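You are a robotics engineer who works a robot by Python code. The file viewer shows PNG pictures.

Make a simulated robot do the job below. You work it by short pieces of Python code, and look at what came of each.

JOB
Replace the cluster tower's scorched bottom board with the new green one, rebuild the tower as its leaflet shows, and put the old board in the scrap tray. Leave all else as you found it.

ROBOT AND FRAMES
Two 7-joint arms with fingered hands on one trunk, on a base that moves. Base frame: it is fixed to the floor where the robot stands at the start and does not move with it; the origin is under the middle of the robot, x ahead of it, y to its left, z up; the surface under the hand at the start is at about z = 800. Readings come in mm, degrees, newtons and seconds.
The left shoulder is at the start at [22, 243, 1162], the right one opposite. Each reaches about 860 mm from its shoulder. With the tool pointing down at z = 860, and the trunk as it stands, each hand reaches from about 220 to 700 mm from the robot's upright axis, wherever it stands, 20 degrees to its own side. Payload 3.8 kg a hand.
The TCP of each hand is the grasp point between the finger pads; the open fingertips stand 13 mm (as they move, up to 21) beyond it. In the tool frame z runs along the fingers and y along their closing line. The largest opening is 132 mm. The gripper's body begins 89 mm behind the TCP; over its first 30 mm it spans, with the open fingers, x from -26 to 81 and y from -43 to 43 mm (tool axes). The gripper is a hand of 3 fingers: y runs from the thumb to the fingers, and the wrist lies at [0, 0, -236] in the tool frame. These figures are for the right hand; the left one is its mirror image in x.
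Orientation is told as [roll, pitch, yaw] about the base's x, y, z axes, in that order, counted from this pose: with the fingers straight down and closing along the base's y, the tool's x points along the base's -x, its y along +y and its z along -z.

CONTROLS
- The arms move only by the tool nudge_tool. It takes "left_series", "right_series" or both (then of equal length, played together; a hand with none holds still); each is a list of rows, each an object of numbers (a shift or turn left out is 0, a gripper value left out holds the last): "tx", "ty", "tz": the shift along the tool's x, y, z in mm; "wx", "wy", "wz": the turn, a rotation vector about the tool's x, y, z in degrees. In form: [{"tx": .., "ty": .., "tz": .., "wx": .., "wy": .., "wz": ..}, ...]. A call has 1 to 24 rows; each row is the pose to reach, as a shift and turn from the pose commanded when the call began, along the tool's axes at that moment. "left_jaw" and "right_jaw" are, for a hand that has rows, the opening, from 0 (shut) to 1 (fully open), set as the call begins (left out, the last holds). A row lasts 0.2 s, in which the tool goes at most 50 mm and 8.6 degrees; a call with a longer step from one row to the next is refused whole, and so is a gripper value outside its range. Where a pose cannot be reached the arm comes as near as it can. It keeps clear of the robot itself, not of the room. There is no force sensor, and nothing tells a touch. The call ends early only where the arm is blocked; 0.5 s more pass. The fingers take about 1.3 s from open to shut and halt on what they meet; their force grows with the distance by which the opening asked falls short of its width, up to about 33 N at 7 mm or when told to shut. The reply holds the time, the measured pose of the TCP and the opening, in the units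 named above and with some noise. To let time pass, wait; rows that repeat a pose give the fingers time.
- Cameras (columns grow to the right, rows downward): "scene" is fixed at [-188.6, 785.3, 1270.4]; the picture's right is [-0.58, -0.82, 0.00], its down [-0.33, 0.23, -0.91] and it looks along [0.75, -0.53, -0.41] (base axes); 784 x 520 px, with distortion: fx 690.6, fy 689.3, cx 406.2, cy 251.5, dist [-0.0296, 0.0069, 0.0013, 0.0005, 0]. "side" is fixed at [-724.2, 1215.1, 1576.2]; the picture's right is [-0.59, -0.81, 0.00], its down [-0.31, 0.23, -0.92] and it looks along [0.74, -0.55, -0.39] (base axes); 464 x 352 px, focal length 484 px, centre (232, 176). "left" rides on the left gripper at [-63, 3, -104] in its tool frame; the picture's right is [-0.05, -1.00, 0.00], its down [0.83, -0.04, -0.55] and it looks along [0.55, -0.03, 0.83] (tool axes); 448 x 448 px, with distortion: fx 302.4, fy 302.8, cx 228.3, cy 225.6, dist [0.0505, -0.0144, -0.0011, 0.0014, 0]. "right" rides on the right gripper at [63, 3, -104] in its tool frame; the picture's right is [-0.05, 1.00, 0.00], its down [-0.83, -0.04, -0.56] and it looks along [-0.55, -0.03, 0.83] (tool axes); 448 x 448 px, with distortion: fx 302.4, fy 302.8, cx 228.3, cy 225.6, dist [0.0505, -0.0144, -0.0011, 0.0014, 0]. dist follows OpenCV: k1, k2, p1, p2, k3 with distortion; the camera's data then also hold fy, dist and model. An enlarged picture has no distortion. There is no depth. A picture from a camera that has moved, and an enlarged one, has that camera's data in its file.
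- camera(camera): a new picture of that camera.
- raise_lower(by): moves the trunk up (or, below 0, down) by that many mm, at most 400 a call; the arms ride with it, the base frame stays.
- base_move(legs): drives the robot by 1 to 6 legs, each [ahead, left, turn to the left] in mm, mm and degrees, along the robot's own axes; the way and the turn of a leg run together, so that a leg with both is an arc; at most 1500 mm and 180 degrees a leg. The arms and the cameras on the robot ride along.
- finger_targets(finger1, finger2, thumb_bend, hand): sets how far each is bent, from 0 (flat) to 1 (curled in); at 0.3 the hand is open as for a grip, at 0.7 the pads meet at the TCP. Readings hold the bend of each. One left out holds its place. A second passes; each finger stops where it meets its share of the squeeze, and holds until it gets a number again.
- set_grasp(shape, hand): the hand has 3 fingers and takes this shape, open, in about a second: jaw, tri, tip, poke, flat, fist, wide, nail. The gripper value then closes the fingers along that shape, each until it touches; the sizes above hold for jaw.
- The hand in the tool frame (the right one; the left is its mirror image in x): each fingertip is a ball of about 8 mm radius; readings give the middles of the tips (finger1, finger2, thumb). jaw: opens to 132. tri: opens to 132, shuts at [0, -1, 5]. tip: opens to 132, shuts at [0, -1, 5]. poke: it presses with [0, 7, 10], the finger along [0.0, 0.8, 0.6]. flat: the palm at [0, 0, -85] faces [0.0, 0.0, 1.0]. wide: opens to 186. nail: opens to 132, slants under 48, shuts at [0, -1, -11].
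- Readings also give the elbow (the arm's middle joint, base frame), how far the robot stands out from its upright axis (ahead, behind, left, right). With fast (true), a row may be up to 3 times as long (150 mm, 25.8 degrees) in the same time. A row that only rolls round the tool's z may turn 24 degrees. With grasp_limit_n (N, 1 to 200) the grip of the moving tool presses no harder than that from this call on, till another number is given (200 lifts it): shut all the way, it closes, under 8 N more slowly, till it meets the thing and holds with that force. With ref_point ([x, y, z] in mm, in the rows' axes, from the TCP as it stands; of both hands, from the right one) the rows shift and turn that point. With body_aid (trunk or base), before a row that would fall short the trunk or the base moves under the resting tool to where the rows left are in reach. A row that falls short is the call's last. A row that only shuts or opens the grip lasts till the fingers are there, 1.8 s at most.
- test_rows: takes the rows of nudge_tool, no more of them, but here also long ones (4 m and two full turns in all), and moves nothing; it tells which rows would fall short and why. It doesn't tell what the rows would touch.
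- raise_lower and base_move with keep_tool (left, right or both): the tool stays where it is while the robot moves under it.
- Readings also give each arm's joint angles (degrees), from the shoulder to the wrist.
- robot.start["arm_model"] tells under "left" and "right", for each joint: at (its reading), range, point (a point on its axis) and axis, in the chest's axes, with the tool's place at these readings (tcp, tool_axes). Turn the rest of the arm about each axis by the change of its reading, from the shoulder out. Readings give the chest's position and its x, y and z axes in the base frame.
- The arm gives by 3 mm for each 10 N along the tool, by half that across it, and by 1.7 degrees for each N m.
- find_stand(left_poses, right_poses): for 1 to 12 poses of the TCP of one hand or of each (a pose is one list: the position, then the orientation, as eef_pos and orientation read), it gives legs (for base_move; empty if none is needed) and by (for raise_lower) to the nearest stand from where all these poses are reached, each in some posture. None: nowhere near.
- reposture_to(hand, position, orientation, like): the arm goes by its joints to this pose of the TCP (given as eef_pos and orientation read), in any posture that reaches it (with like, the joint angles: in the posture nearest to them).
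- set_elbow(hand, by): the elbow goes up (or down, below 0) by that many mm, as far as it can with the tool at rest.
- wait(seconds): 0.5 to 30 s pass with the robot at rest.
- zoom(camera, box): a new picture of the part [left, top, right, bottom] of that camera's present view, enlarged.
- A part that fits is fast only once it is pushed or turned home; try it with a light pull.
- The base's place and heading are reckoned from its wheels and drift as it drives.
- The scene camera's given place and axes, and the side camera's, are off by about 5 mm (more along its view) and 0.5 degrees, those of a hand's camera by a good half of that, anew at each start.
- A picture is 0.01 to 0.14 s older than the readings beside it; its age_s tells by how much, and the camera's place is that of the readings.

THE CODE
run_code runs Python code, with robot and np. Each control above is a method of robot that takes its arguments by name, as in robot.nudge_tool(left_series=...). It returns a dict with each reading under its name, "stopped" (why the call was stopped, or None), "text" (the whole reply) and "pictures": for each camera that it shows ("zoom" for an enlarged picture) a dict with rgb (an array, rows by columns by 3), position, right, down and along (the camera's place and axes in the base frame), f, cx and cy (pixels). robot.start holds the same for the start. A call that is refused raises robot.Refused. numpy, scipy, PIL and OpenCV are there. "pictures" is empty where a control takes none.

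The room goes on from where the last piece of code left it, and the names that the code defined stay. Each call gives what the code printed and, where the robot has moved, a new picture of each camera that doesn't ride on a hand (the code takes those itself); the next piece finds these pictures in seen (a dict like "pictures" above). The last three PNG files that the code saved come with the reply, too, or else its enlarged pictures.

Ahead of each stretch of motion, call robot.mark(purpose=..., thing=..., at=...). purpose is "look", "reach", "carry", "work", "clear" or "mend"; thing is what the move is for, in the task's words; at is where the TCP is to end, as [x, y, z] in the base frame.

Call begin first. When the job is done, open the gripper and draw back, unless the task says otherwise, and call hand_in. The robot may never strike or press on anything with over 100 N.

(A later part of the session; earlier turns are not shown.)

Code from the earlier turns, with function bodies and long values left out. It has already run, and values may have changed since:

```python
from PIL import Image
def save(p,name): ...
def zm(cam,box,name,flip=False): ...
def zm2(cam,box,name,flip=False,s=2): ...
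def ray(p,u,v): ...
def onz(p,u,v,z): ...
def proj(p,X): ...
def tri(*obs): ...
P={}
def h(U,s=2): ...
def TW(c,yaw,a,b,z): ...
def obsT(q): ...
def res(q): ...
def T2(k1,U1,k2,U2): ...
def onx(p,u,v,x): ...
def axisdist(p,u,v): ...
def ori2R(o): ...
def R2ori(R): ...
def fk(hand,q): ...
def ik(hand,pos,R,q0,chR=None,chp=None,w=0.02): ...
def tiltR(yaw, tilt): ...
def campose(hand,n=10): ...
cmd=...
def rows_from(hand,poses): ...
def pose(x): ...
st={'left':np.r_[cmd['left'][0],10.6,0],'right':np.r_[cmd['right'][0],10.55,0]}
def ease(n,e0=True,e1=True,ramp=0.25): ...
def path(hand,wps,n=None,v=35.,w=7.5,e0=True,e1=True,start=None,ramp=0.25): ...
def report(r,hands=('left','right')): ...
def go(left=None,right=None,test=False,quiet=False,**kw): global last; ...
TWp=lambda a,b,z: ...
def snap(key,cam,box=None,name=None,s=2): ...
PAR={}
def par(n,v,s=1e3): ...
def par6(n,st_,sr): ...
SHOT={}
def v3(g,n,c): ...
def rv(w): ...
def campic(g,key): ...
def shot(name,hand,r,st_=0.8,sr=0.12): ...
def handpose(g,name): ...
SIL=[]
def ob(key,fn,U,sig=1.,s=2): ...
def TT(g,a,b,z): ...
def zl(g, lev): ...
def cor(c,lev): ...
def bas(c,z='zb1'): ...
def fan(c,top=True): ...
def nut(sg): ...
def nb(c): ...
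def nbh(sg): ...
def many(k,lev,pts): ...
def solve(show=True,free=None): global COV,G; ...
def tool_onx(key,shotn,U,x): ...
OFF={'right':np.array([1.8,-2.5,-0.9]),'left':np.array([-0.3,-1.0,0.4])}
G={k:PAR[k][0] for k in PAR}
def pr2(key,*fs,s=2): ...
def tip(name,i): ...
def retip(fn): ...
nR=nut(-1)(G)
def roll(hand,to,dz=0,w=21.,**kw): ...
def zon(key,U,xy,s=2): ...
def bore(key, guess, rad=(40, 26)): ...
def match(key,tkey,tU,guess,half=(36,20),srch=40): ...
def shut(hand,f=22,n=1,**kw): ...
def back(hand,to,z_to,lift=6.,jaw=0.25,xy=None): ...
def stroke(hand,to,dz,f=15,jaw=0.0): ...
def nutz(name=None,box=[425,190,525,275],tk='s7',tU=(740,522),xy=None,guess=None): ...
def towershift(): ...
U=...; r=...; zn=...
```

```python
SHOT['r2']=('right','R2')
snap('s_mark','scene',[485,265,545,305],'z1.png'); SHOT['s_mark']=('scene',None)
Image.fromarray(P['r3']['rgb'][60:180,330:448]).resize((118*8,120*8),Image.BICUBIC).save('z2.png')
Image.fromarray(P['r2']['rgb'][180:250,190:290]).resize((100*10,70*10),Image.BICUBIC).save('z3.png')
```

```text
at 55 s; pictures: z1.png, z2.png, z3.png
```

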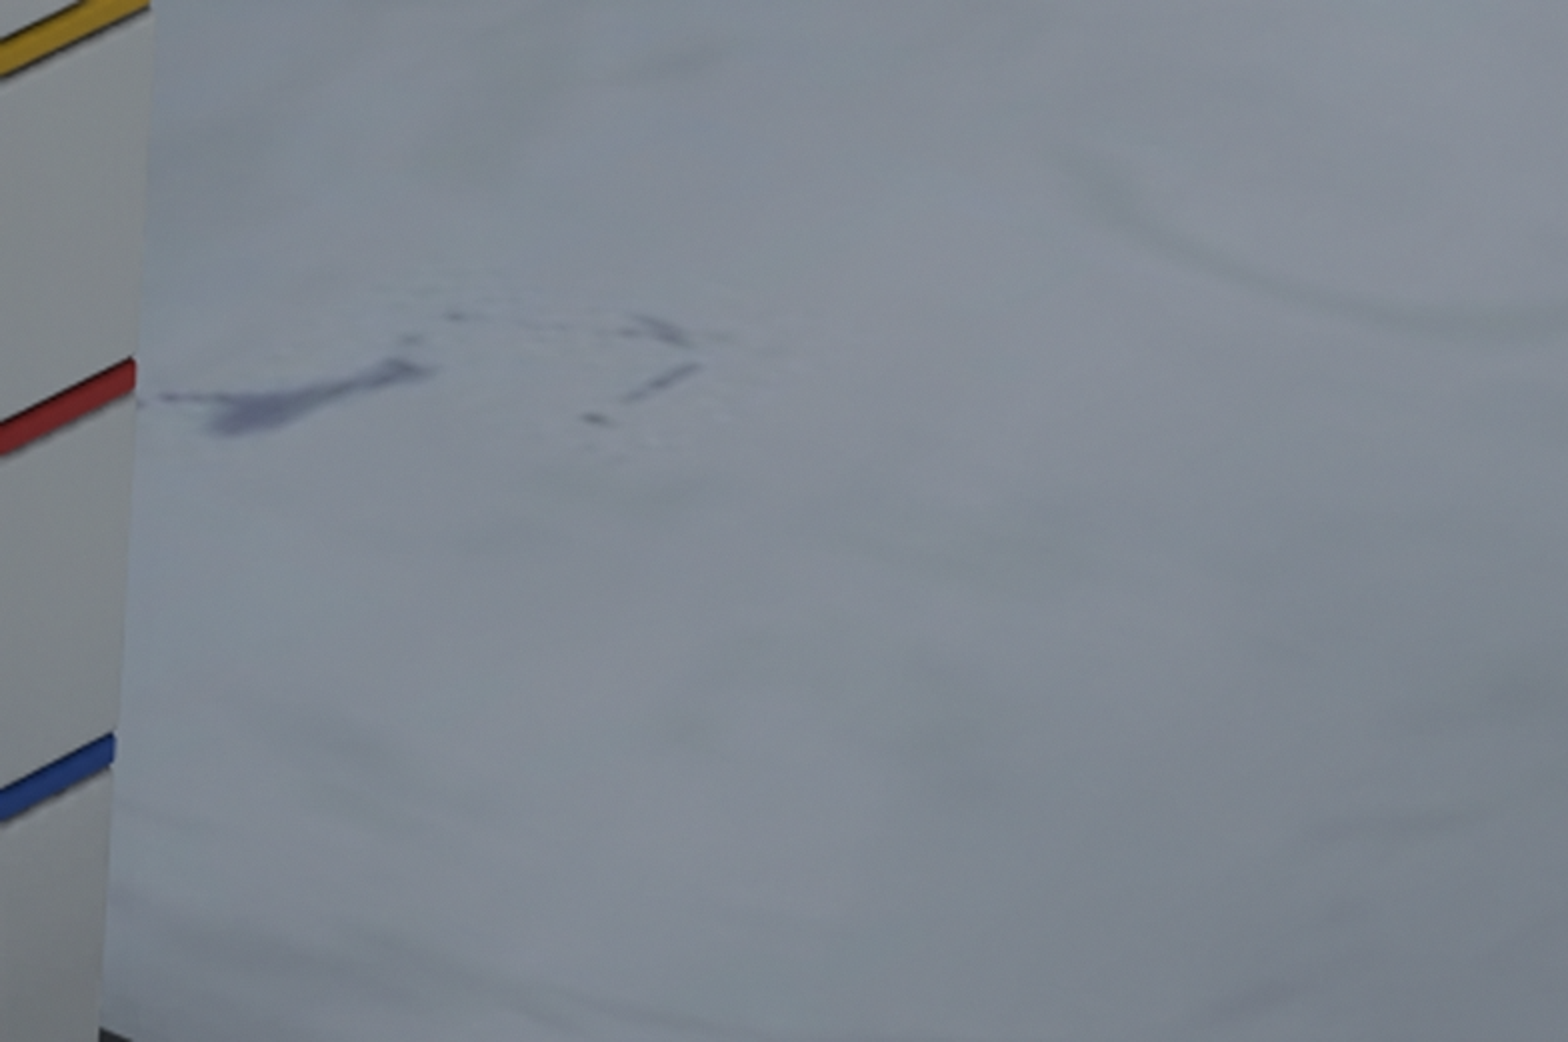

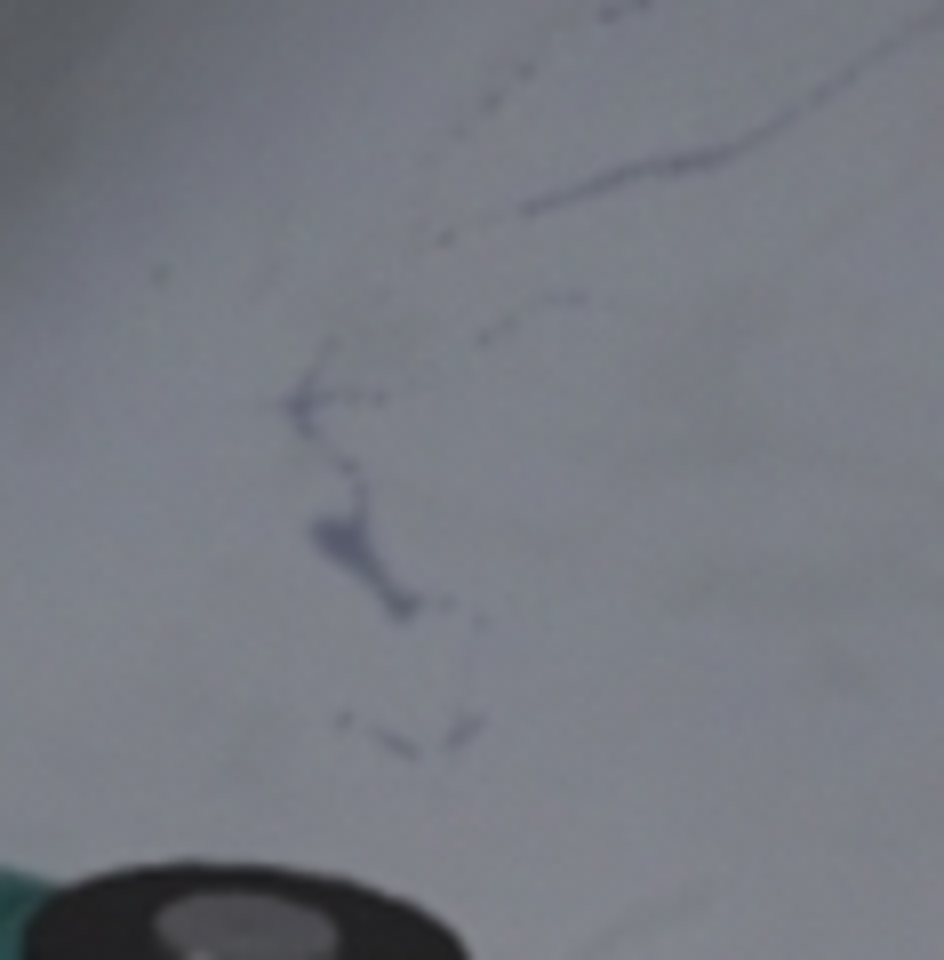

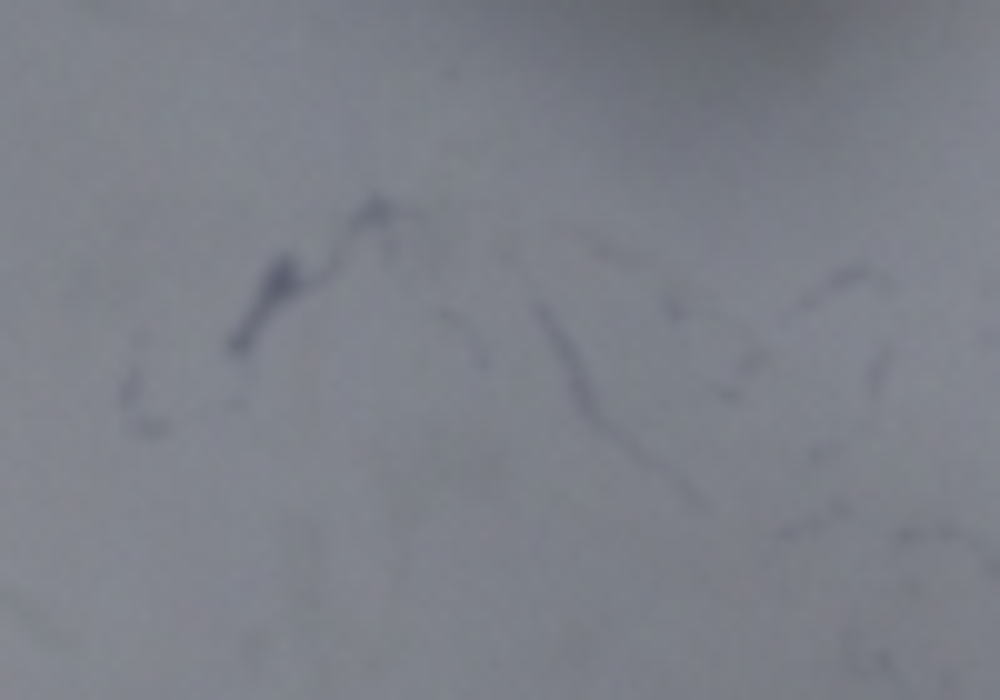

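```python
cs,c3,c2=campic(G,'s_mark'),campic(G,'r3'),campic(G,'r2')
print(tri((cs,*h((402,371))),(c3,*(h((402,605),8)+[330,60])),(c2,*(h((238,347),10)+[190,180]))))
print(tri((cs,*h((595,419))),(c3,*(h((345,719),8)+[330,60]))))
C=np.array([G['cx'],G['cy']]); YAW=11.0
def X5(a,b,z,yaw,lean=0): return np.r_[TW(C,YAW,a,b,z),yaw,lean]
nL=nut(1)(G); print(nL)
x=st['right'].copy()
up=[x+[0,0,dz,0,0] for dz in (3,8,15)]
pr=np.vstack([up,path('right',[X5(-75,-12,955,145),X5(-150,-60,880,85),X5(-158,-65,832,56),X5(-158,-65,816.3,52)],start=up[-1],e0=False,w=7.7,v=30)])
pl=path('left',[X5(130,0,990,-100),np.r_[nL[:2]+[0.3,1.0],972,-112,0]],n=len(pr)-6); pl=np.vstack([[st['left']]*6,pl])
print(len(pr)); print(np.diff(pr,axis=0))
r=go(left=pl,right=pr,test=True)
```

```text
(array([523.1 , 111.24, 799.72]), [np.float64(0.11189166923562592), np.float64(0.2961649273179773), np.float64(0.39918262304234536)])
(array([511.62, 106.09, 799.68]), [np.float64(0.04525064255164429), np.float64(0.045250642551701394)])
[440.   332.35 926.54]
19
[[  0.     0.     5.     0.     0.  ]
 [  0.     0.     7.     0.     0.  ]
 [ -1.2   -7.37   5.09  -8.17   0.  ]
 [ -1.73  -7.97   2.6   -8.17   0.  ]
 [ -2.14  -8.67   0.83  -8.17   0.  ]
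 [ -2.95 -10.15  -1.6   -8.17   0.  ]
 [ -4.43 -12.4   -5.87  -8.17   0.  ]
 [ -5.36 -13.63  -9.25  -8.17   0.  ]
 [ -5.73 -13.81 -11.68  -8.17   0.  ]
 [ -5.53 -12.92 -13.15  -8.17   0.  ]
 [ -4.75 -10.97 -13.67  -8.17   0.  ]
 [ -3.41  -7.95 -13.23  -8.17   0.  ]
 [ -1.75  -4.39 -11.85  -8.17   0.  ]
 [ -1.32  -3.43 -10.96  -8.18   0.  ]
 [ -0.97  -2.53 -12.72  -8.17   0.  ]
 [ -0.38  -0.99 -12.85  -6.32   0.  ]
 [ -0.04  -0.09 -12.24  -4.27   0.  ]
 [  0.     0.    -9.6   -2.23   0.  ]]
19 rows: left hand would fall short: row 13, 14, 15, 16, 17, 18, 19 (row 13: joint 1, 2 at its end (1 is at the shoulder); short by 22.0 mm and 3.0 degrees; another posture of the arm reaches the last pose; with body_aid the robot looks for a place from which the rows are in reach)
left fingertips at the last pose, as now bent (base frame): [[504.0, 293.0, 968.0], [513.0, 315.0, 968.0], [370.0, 360.0, 969.0]]
right fingertips at the last pose, as now bent (base frame): [[399.0, 111.0, 812.0], [414.0, 130.0, 812.0], [431.0, 101.0, 813.0]]
at 55 s; pictures: scene, side
```

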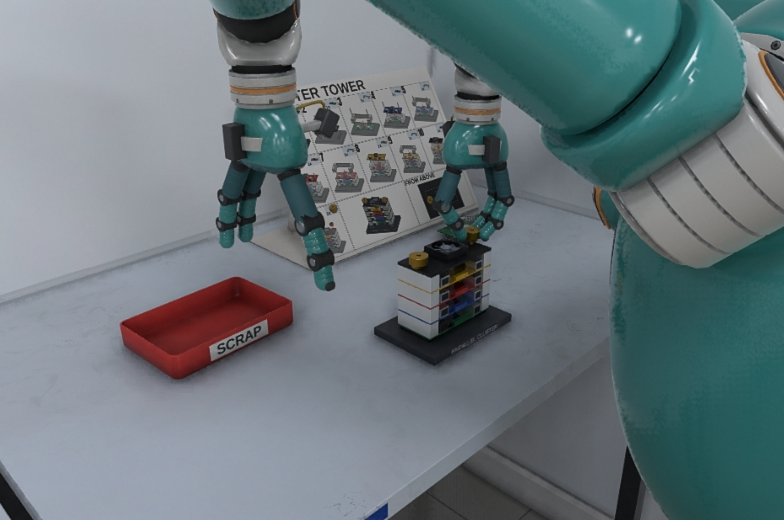

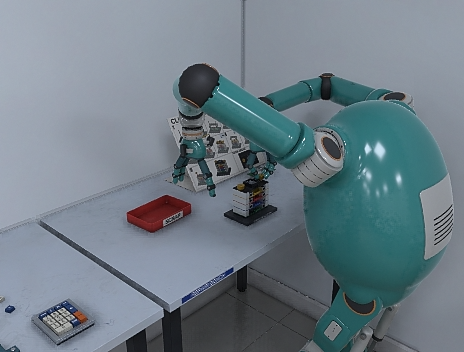

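```python
ZT=799.7
pr[-1,2]=815.8
robot.mark(purpose='carry',thing='right brass nut',at=pr[-1,:3].tolist())
r=go(right=pr)
snap('r12','right',[140,120,320,300],'z1.png'); SHOT['tmp']=('scene',None)
def sbox(X,w=60,cam='scene'):
    k='s_full' if cam=='scene' else 'side_full'
    u,v=proj(campic(G,k),X)[0]; return [u-w,v-w*0.66,u+w,v+w*0.66]
P['s_full']=robot.start['pictures']['scene']; SHOT['s_full']=('scene',None)
snap('s12','scene',sbox(pr[-1,:3],50),'z2.png'); SHOT['s12']=('scene',None)
print(pr2('s12',np.r_[pr[-1,:2]+[1.3,-1.5],ZT+15.3],np.r_[pr[-1,:2]+[1.3,-1.5],ZT]))
```

```text
right cmd [416.3 113.5 815.8  52.    0. ] err [ 0.4 -0.   1.4] [0.2 0.1 0.1] w 15.4 q [82, 58, -86, 125, 73, -74, -44] tips [[12.2, 13.8, 4.2], [-12.2, 13.4, 4.8], [-0.3, -18.4, 3.8]]
t 59.0 stopped None
[[790.0, 519.0], [776.0, 665.0]]
at 59 s; pictures: scene, side, z1.png, z2.png
```

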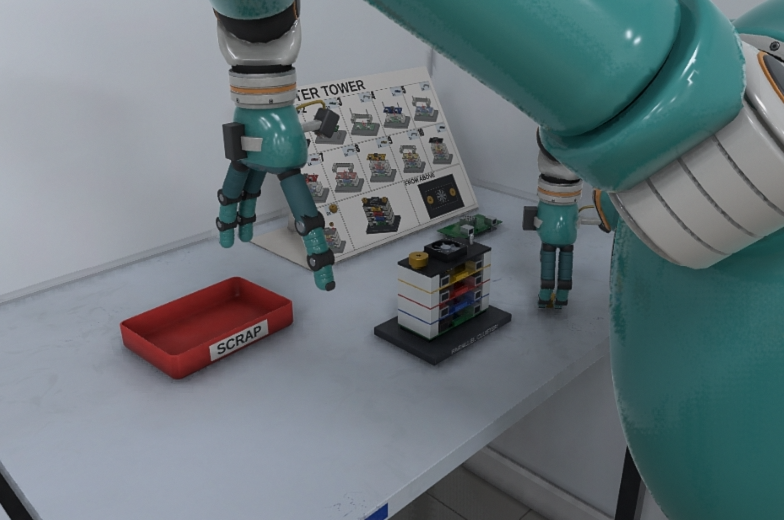

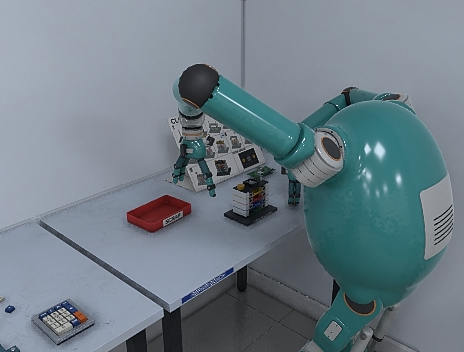

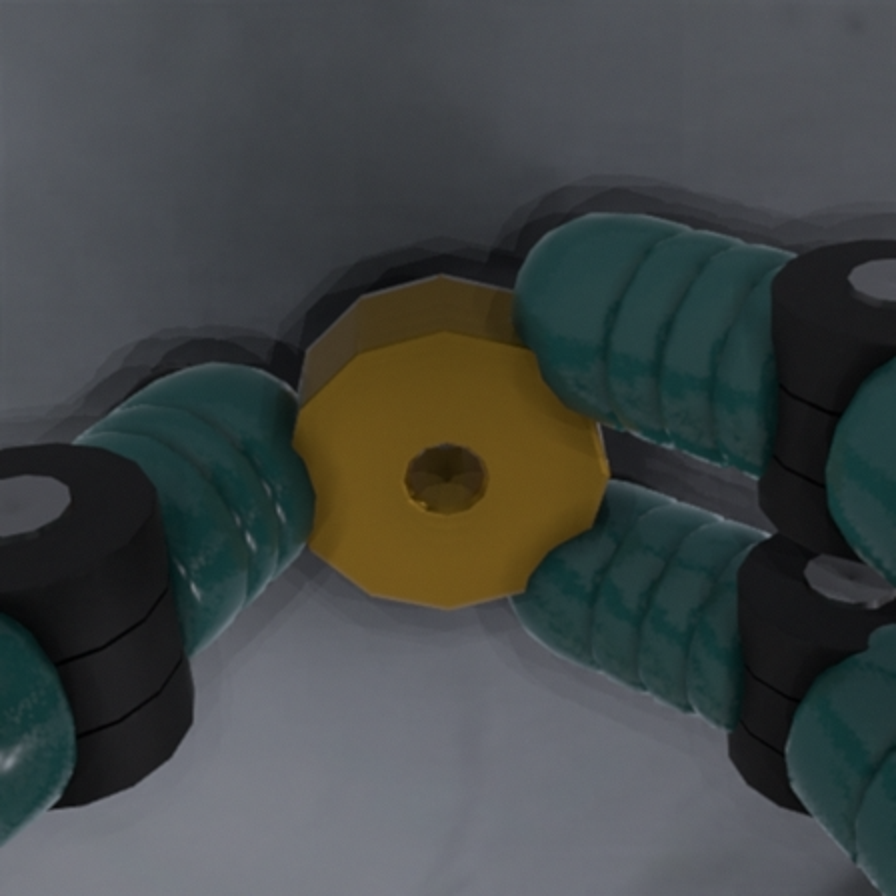

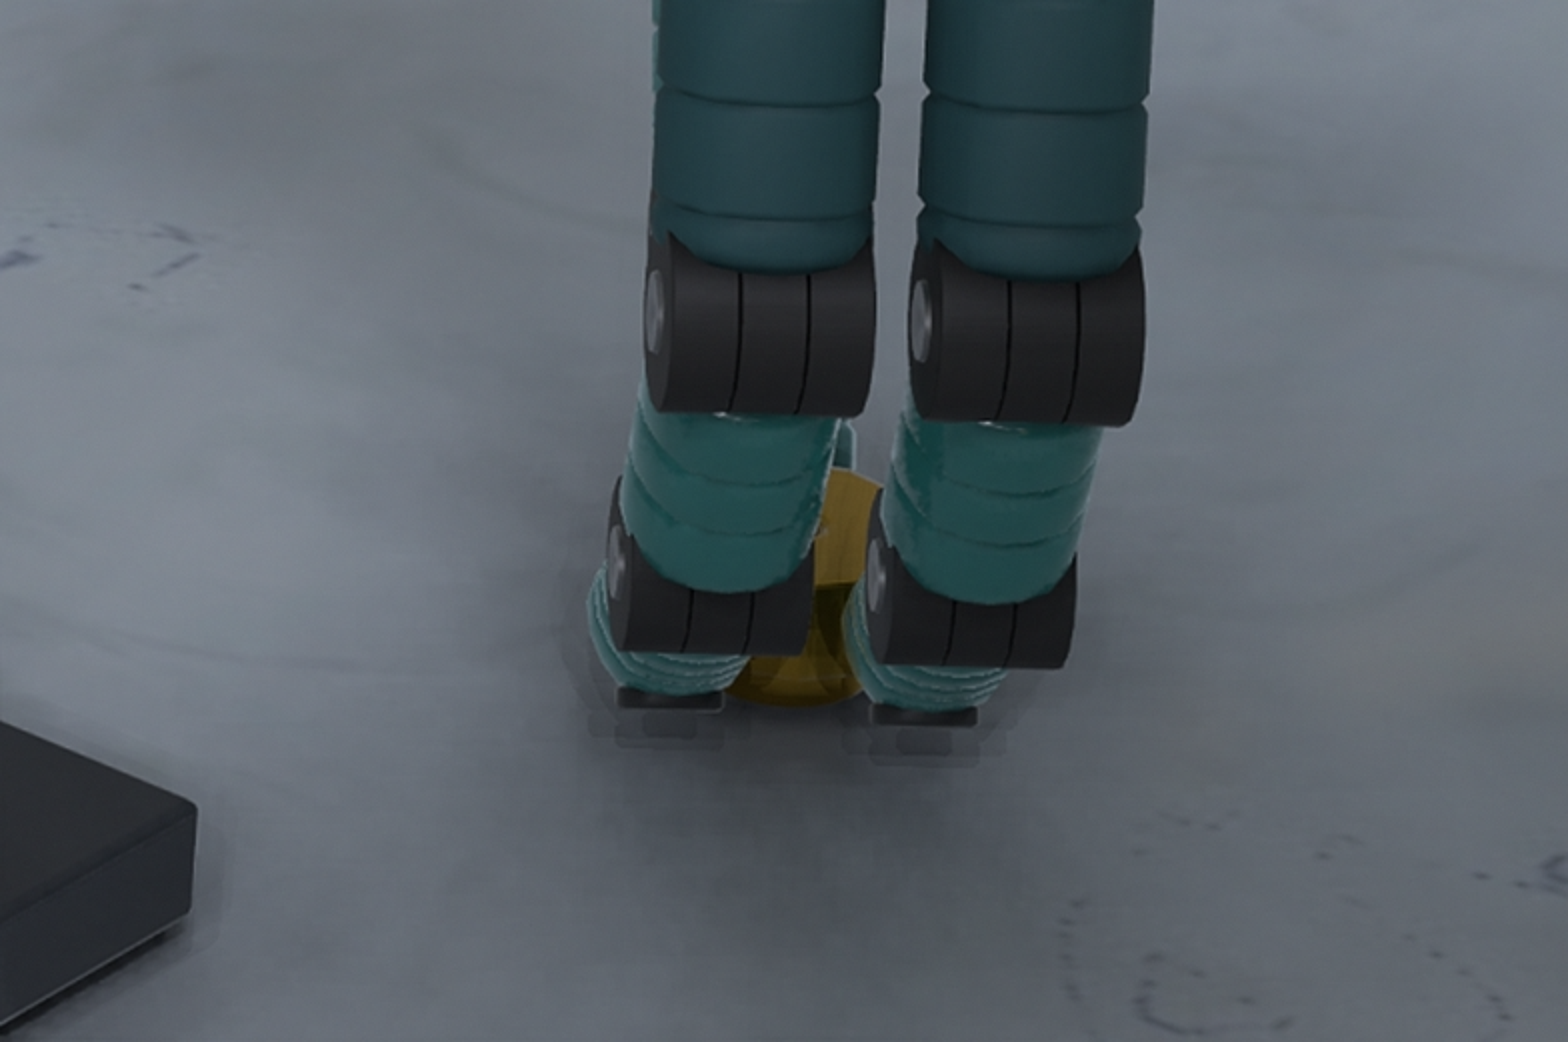

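```python
x=st['right']+[0,0,-0.7,0,0]
NUTR=x.copy()
robot.mark(purpose='clear',thing='right brass nut',at=X5(-185,0,900,-79)[:3].tolist())
pr=np.vstack([[x,x],path('right',[x+[0,0,22,-8,0],X5(-185,0,900,-79,10)],start=x,w=7.7,v=25,ramp=0.15)])
print(len(pr))
r=go(right=pr,right_jaw=0.4)
CHR=np.array(r['chest axes']).T; CHp=np.array(r['chest position'])
q0=np.array(r['left_joint angles'])
for like in ([99,43,-79,108,-88,84,-130],[90,50,-60,108,-90,95,-130]):
    q1,e,el=ik('left',np.r_[nL[:2],1010],ori2R([0,0,-100]),np.array(like,float),CHR,CHp); print(q1.round(0),e,el)
    for t in np.linspace(0,1,6):
        p,R,pts=fk('left',q0+(q1-q0)*t); print('  ',(CHR@p+CHp).round(0),(CHR@R[:,2]).round(2),(CHR@pts[3]+CHp).round(0))
```

```text
20
right cmd [485.3  99.4 900.  -79.   10. ] err [-0.4 -0.3  1.5] [-0.1  0.3  0.1] w 52.0 q [81, 69, -70, 118, 91, -74, 65] tips [[11.7, 33.6, 4.6], [-11.7, 33.8, 5.0], [0.0, -34.8, 3.9]]
t 64.5 stopped None
[ 105.   50.  -74.  110.  -79.   89. -118.] 0.0021686156175129722 [ 318.7   605.69 1246.38]
   [ 387.  543. 1002.] [-0. -0. -1.] [ 142.  668. 1354.]
   [ 373.  644. 1047.] [ 0.16 -0.03 -0.99] [  47.  715. 1326.]
   [ 376.  646. 1023.] [ 0.22 -0.21 -0.95] [  30.  752. 1240.]
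   [417. 555. 994.] [ 0.15 -0.39 -0.91] [ 105.  755. 1168.]
   [443. 424. 996.] [-0.   -0.35 -0.94] [ 227.  707. 1168.]
   [ 440.  332. 1010.] [ 0.  0. -1.] [ 319.  606. 1246.]
[  95.   46.  -61.  109.  -85.  100. -117.] 0.0026680004394209257 [ 326.99  604.07 1193.23]
   [ 387.  543. 1002.] [-0. -0. -1.] [ 142.  668. 1354.]
   [ 368.  647. 1046.] [ 0.14 -0.02 -0.99] [  47.  717. 1322.]
   [ 365.  656. 1020.] [ 0.19 -0.18 -0.97] [  27.  753. 1232.]
   [404. 574. 987.] [ 0.12 -0.35 -0.93] [  99.  755. 1150.]
   [438. 444. 988.] [-0.02 -0.32 -0.95] [ 222.  706. 1132.]
   [ 440.  332. 1010.] [ 0.  0. -1.] [ 327.  604. 1193.]
at 64 s; pictures: scene, side
```

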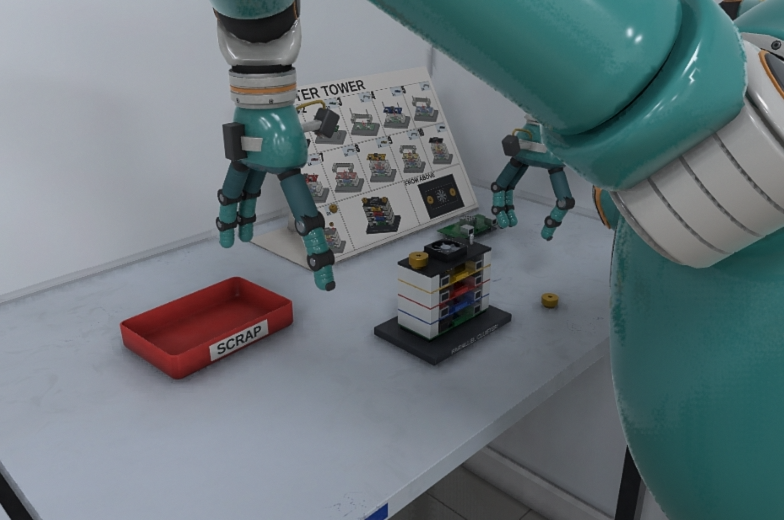

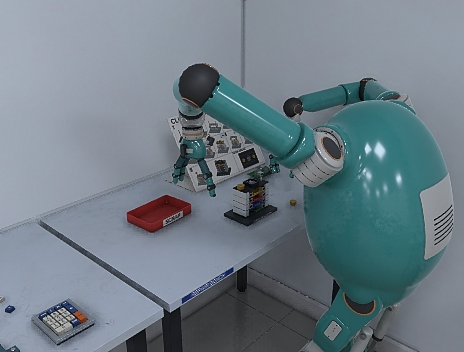

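```python
robot.mark(purpose='reach',thing='left brass nut',at=[nL[0],nL[1],928])
tgt=np.r_[nL[:2]+[-2,8],1015,-80,0]
q1,e,el=ik('left',tgt[:3],ori2R([0,0,-80]),np.array([103,48,-72,110,-80,90,-98.]),CHR,CHp); print(q1,e,el)
last=r=robot.reposture_to(hand='left',position=tgt[:3].tolist(),orientation=[0,0,-80],like=q1.round(1).tolist())
st['left']=tgt; cmd['left']=pose(tgt); report(r)
print(r['chest position'],r['left_elbow'])
snap('l3','left',None,'l.png');
```

```text
[103.27  51.28 -71.4  110.43 -79.2   91.08 -98.67] 0.00038573219971052406 [ 315.3   612.85 1240.23]
left cmd [ 438.   340.4 1015.   -80.     0. ] err [ 0.5  1.3 -0.6] [ 0.1  0.1 -0.2] w 131.8 q [102, 51, -69, 110, -80, 93, -99] tips [[-12.5, 73.5, 4.9], [12.4, 74.2, 4.7], [0.1, -75.0, 4.9]]
right cmd [485.3  99.4 900.  -79.   10. ] err [-0.5 -0.5  1.3] [-0.1  0.2  0. ] w 52.0 q [81, 70, -71, 118, 91, -74, 65] tips [[11.7, 33.6, 4.6], [-11.7, 33.8, 5.0], [0.0, -34.8, 3.9]]
t 72.2 stopped None
[52.2, 193.8, 1167.7] [316.4, 612.2, 1230.7]
at 72 s; pictures: scene, side, l.png
```

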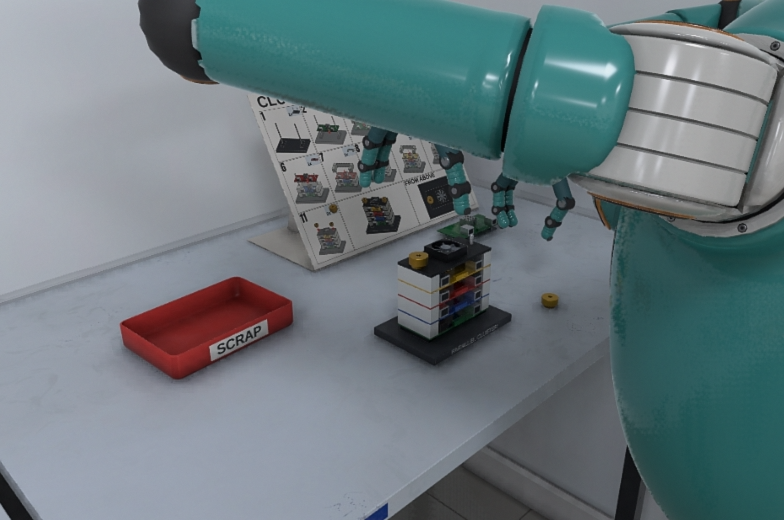

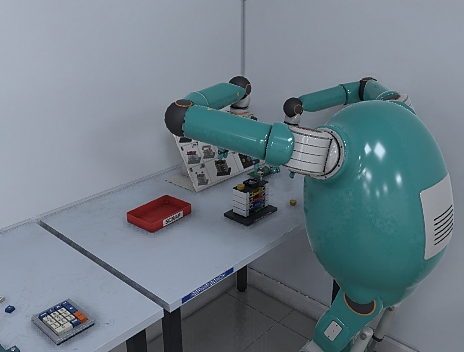

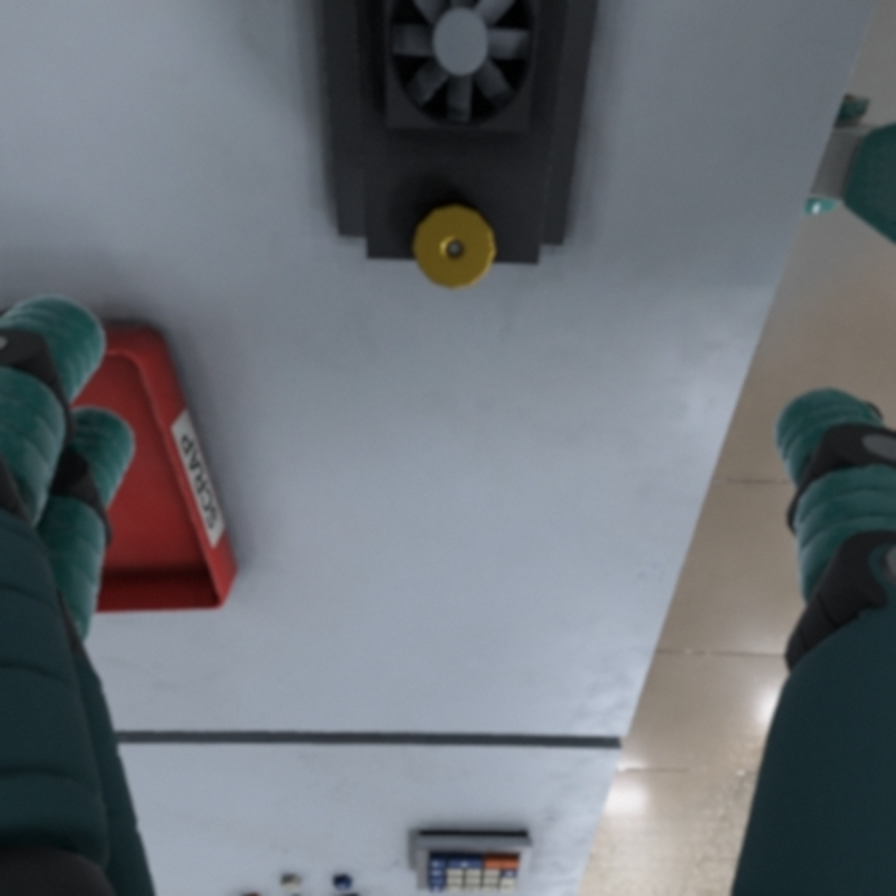

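```python
snap('l3_t','left',[150,0,310,160],'z1.png'); snap('s13','scene',[350,155,500,275],'z2.png'); snap('s14','scene',[440,215,500,255],'z3.png')
shot('L3','left',last); SHOT.update(l3=('left','L3'),l3_t=('left','L3'),s13=('scene',None),s14=('scene',None))
```

```text
at 72 s; pictures: z1.png, z2.png, z3.png
```

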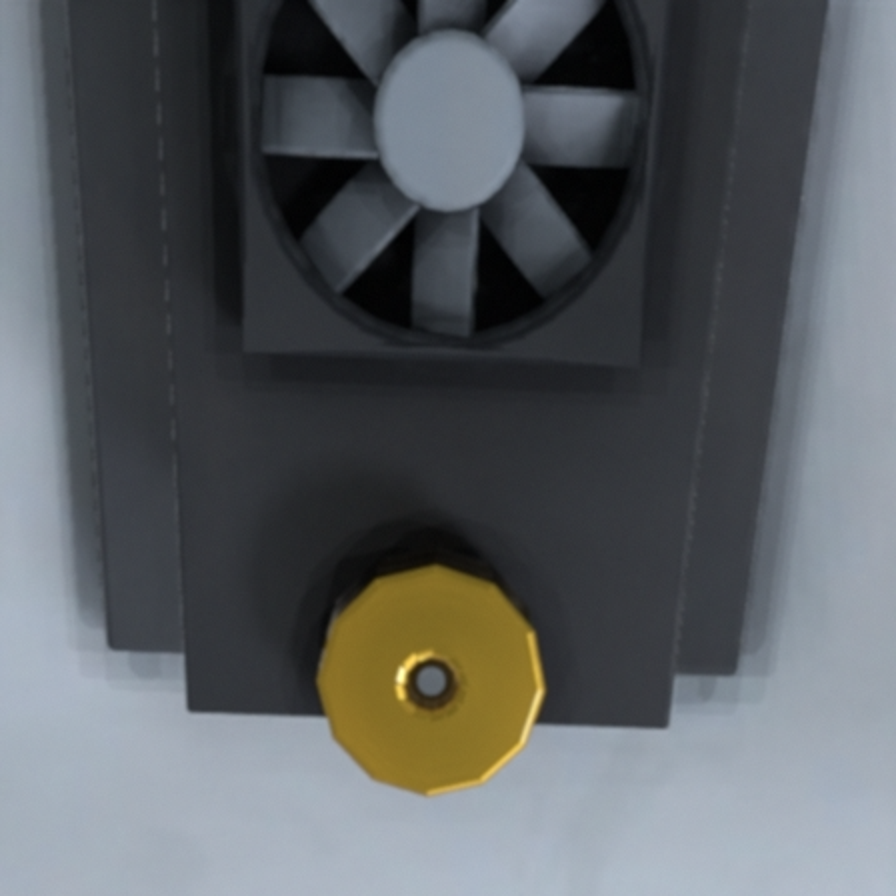

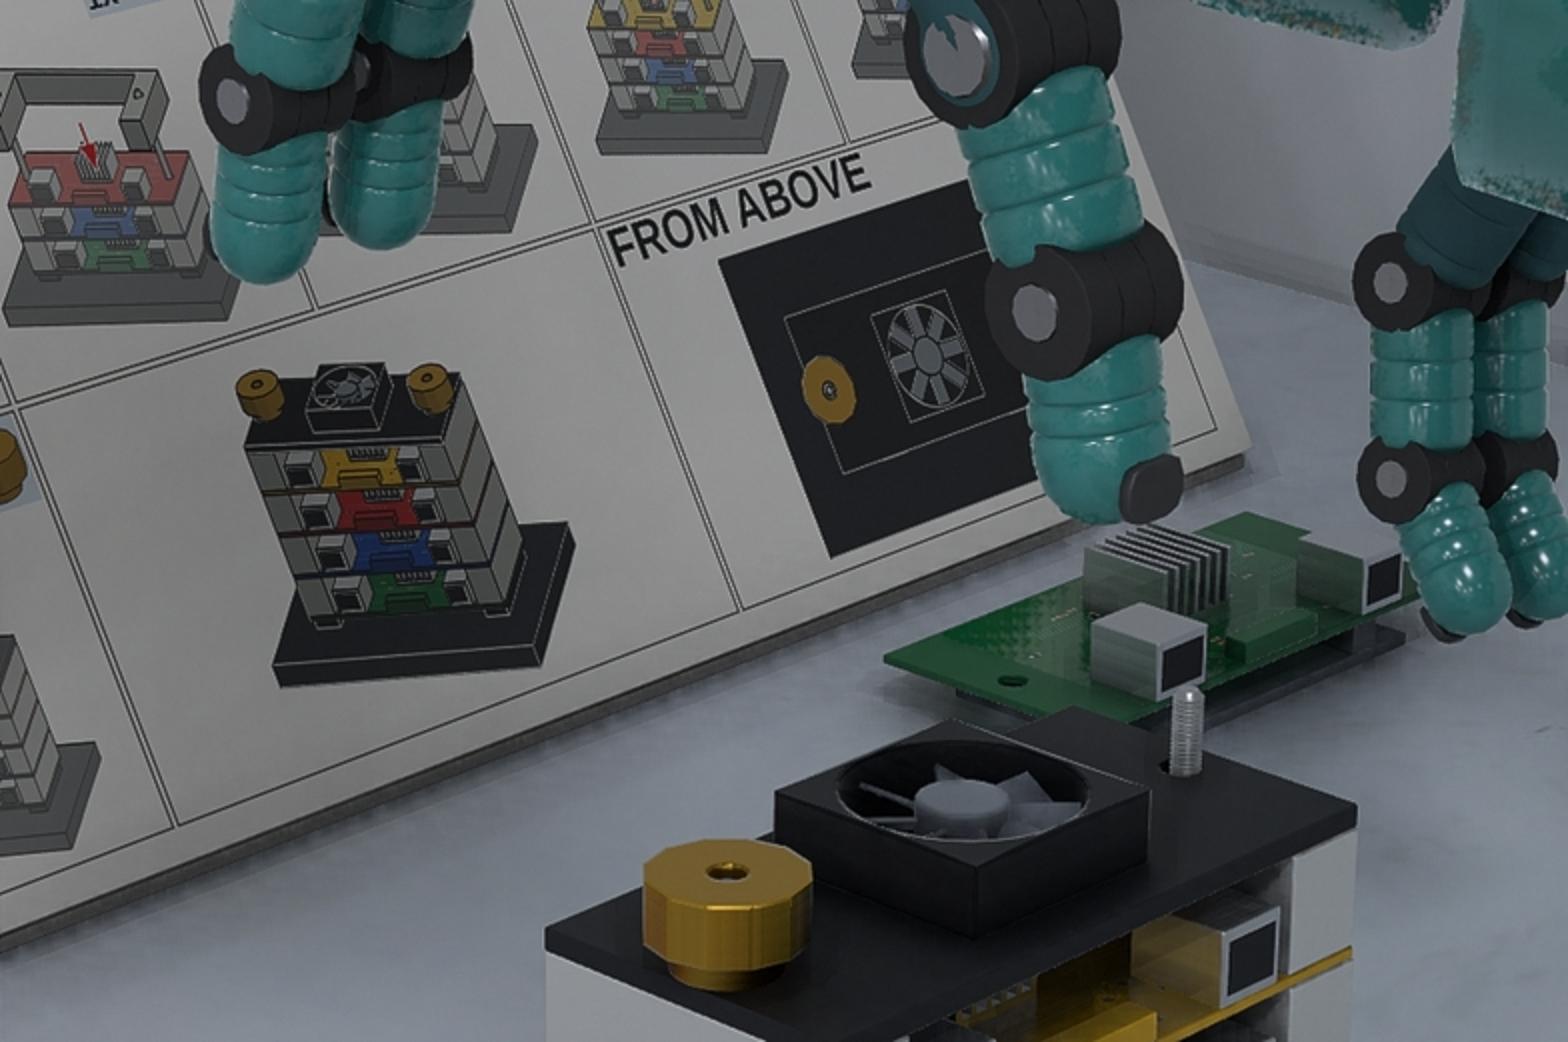

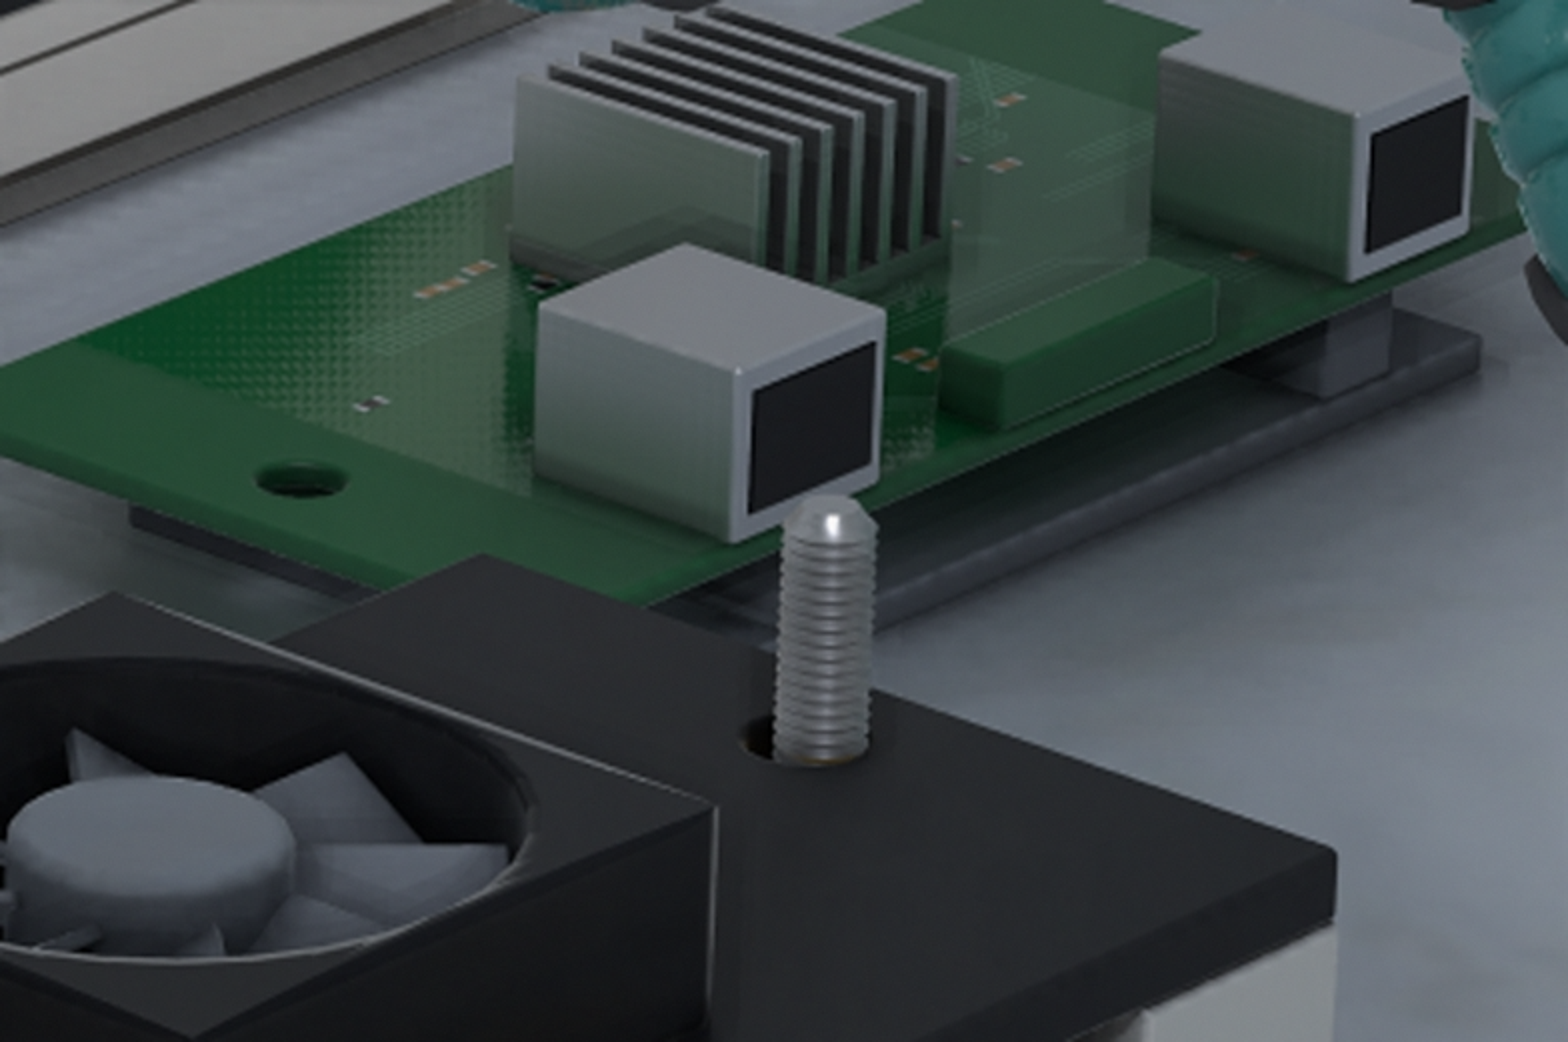

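```python
snap('l3_f','left',[0,135,110,245],'z1.png'); snap('l3_th','left',[358,175,448,265],'z2.png')
SHOT.update(l3_f=('left','L3'),l3_th=('left','L3'))
```

```text
at 72 s; pictures: z1.png, z2.png
```

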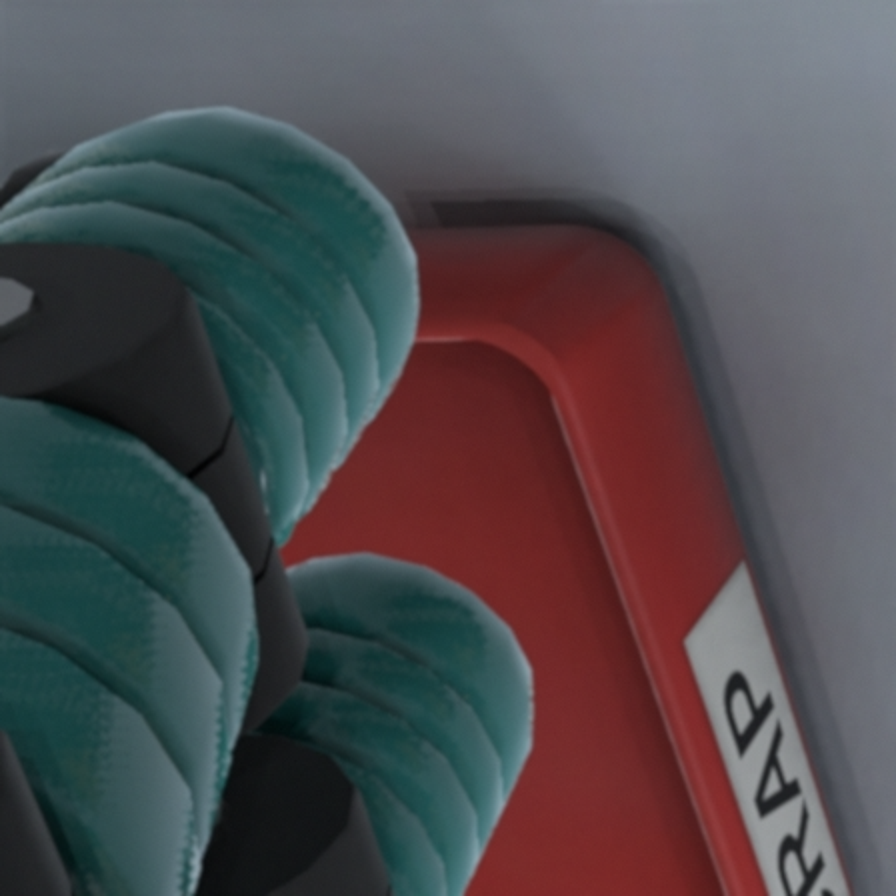

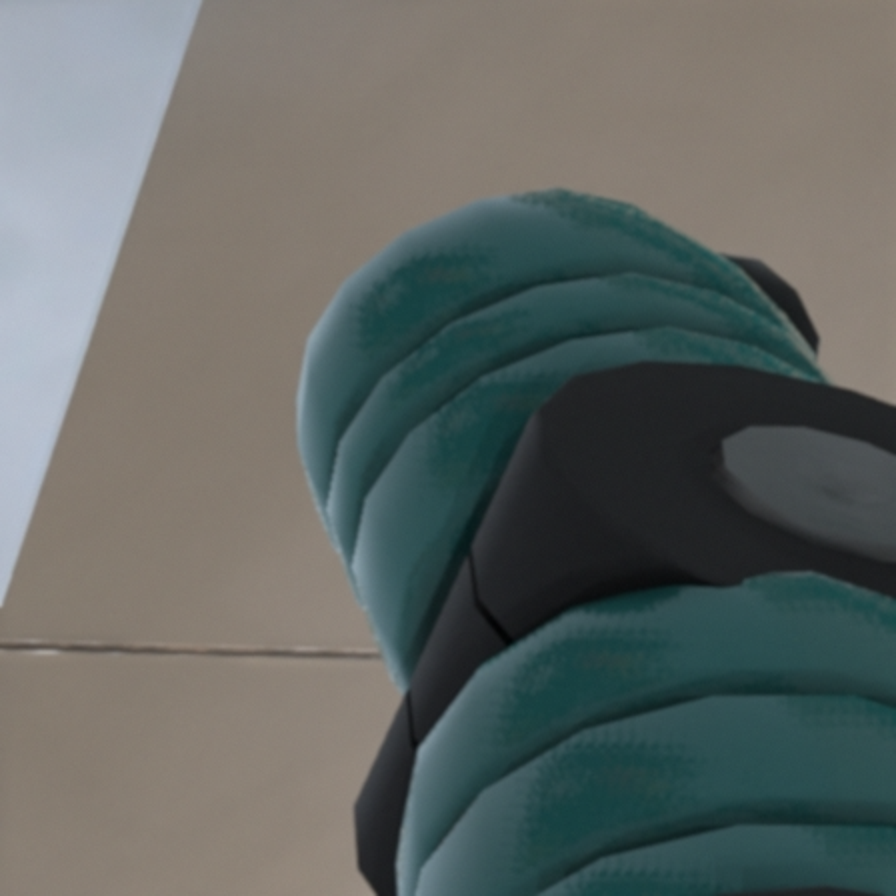

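```python
ob('l3_t',nut(1),(431,684),1.5);ob('l3_t',cor('bl','lid1'),(187,711),3);ob('l3_t',cor('fl','lid1'),(669,728),3);ob('l3_t',bas('bl'),(109,650),2);ob('l3_t',bas('fl'),(737,675),2)
for U in [(419,300),(405,235),(345,158),(285,122),(225,108)]: SIL.append(('l3_f',tip('L3',0),h(U),'rf'))
for U in [(533,715),(520,645),(450,577),(365,553)]: SIL.append(('l3_f',tip('L3',1),h(U),'rf'))
for U in [(297,420),(310,340),(385,250),(470,205),(555,189)]: SIL.append(('l3_th',tip('L3',2),h(U),'rt'))
ob('s13',tip('L3',1),(264,232),2);ob('s13',tip('L3',0),(381,199),2);ob('s13',tip('L3',2),(1101,454),2)
solve()
nL=nut(1)(G); p,R=handpose(G,'L3'); print(nL,p,p-st['left'][:3])
print('rod top',zon('s14',(832,503),nut(-1)(G)[:2]))
```

```text
rms 0.57 sil [-0.5  0.2 -0.1  0.6  1.  -1.3 -0.   0.7  2.2  1.9  0.7  0.1 -0.  -0.6  0.4  0.4 -0.3 -0.   0.1  1.   1.1 -0.5  0.3  0.2  0.1 -1.7  0.3 -2.  -3.5
  1.3  0.2 -0.7 -1.4  0.5 -1.4 -0.1  0.1  0.9  0.5 -0.1 -0.4 -0.3 -0.5 -0.4  0.2  0.5  1.1 -0.   0.  -0.5 -0.2  0.4]
 out 47 s_nb [589.5 656.5] [-2.35  0.68]
{'cx': (450.03, 0.43), 'cy': (281.03, 0.39), 'yaw': (10.96, 0.12), 'L': (120.1, 0.3), 'W': (57.47, 0.16), 'BL': (159.25, 0.55), 'BW': (109.11, 0.44), 'zb1': (812.65, 0.67), 'zb0': (801.73, 0.7), 'zg0': (819.38, 0.6), 'tb': (1.69, 0.11), 'pitch': (21.97, 0.07), 'tl': (3.67, 0.13), 'hs': (104.6, 0.3), 'znut': (926.25, 0.46), 'F': (40.04, 0.18), 'zf': (923.14, 0.48), 'nx': (704.26, 0.94), 'ny': (23.15, 1.03), 'nyaw': (10.91, 0.15), 'nz': (812.25, 0.8), 'rf': (7.59, 0.14), 'rt': (8.76, 0.18)}
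scene [ -4.45   2.51 -12.92] [ 0.43 -0.26 -0.27]
right [-0.19 -2.48  5.73] [-0.09 -0.07  0.25]
left [-0.34  0.66  3.4 ] [-0.    0.15 -0.13]
R0 [ 1.96  5.1  -0.07] [ 0.05 -0.04  0.19]
R1 [-0.21 -0.28 -0.22] [ 0.01 -0.02  0.08]
R2 [ 0.07  0.22 -0.48] [ 0.02  0.05 -0.07]
L2 [0.18 0.07 0.25] [-0.    0.02  0.02]
R3 [-0.2  -0.08  0.36] [-0.02 -0.02 -0.02]
R4 [ 0.05 -0.3  -0.95] [-0.   -0.02 -0.  ]
L3 [-0.05 -0.21  0.82] [-0.02  0.06  0.04]
[440.09 332.38 926.25] [ 438.45  341.49 1015.22] [0.45 1.14 0.22]
rod top (np.float64(924.4164002779157), np.float64(-0.5067193475213735))
at 72 s; pictures: none, as the robot has not moved
```

```python
OFF['left']=np.array([0.45,1.1,0.0])
tg=np.r_[nL[:2],926.6]-OFF['left']
r=go(left=path('left',[np.r_[tg[:2],950,-104,0],np.r_[tg,-104,0]],v=16,w=6),left_jaw=0.245)
snap('l4','left',[140,120,320,300],'z1.png'); snap('s15','scene',[375,215,475,300],'z2.png');
shot('L4','left',last); SHOT['l4']=('left','L4'); SHOT['s15']=('scene',None)
G={k:PAR[k][0] for k in PAR}
print(pr2('l4',nut(1),cor('bl','lid1'),cor('fl','lid1')))
```

```text
left cmd [ 439.6  331.3  926.6 -104.     0. ] err [ 0.6 -0.4  2.3] [0.1 0.1 0.1] w 30.9 q [94, 47, -75, 111, -90, 87, -121] tips [[-11.9, 20.4, 3.3], [11.8, 20.8, 4.3], [0.2, -22.3, 3.3]]
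t 74.4 stopped None
[[437.0, 461.0], [186.0, 537.0], [774.0, 334.0]]
at 74 s; pictures: scene, side, z1.png, z2.png
```

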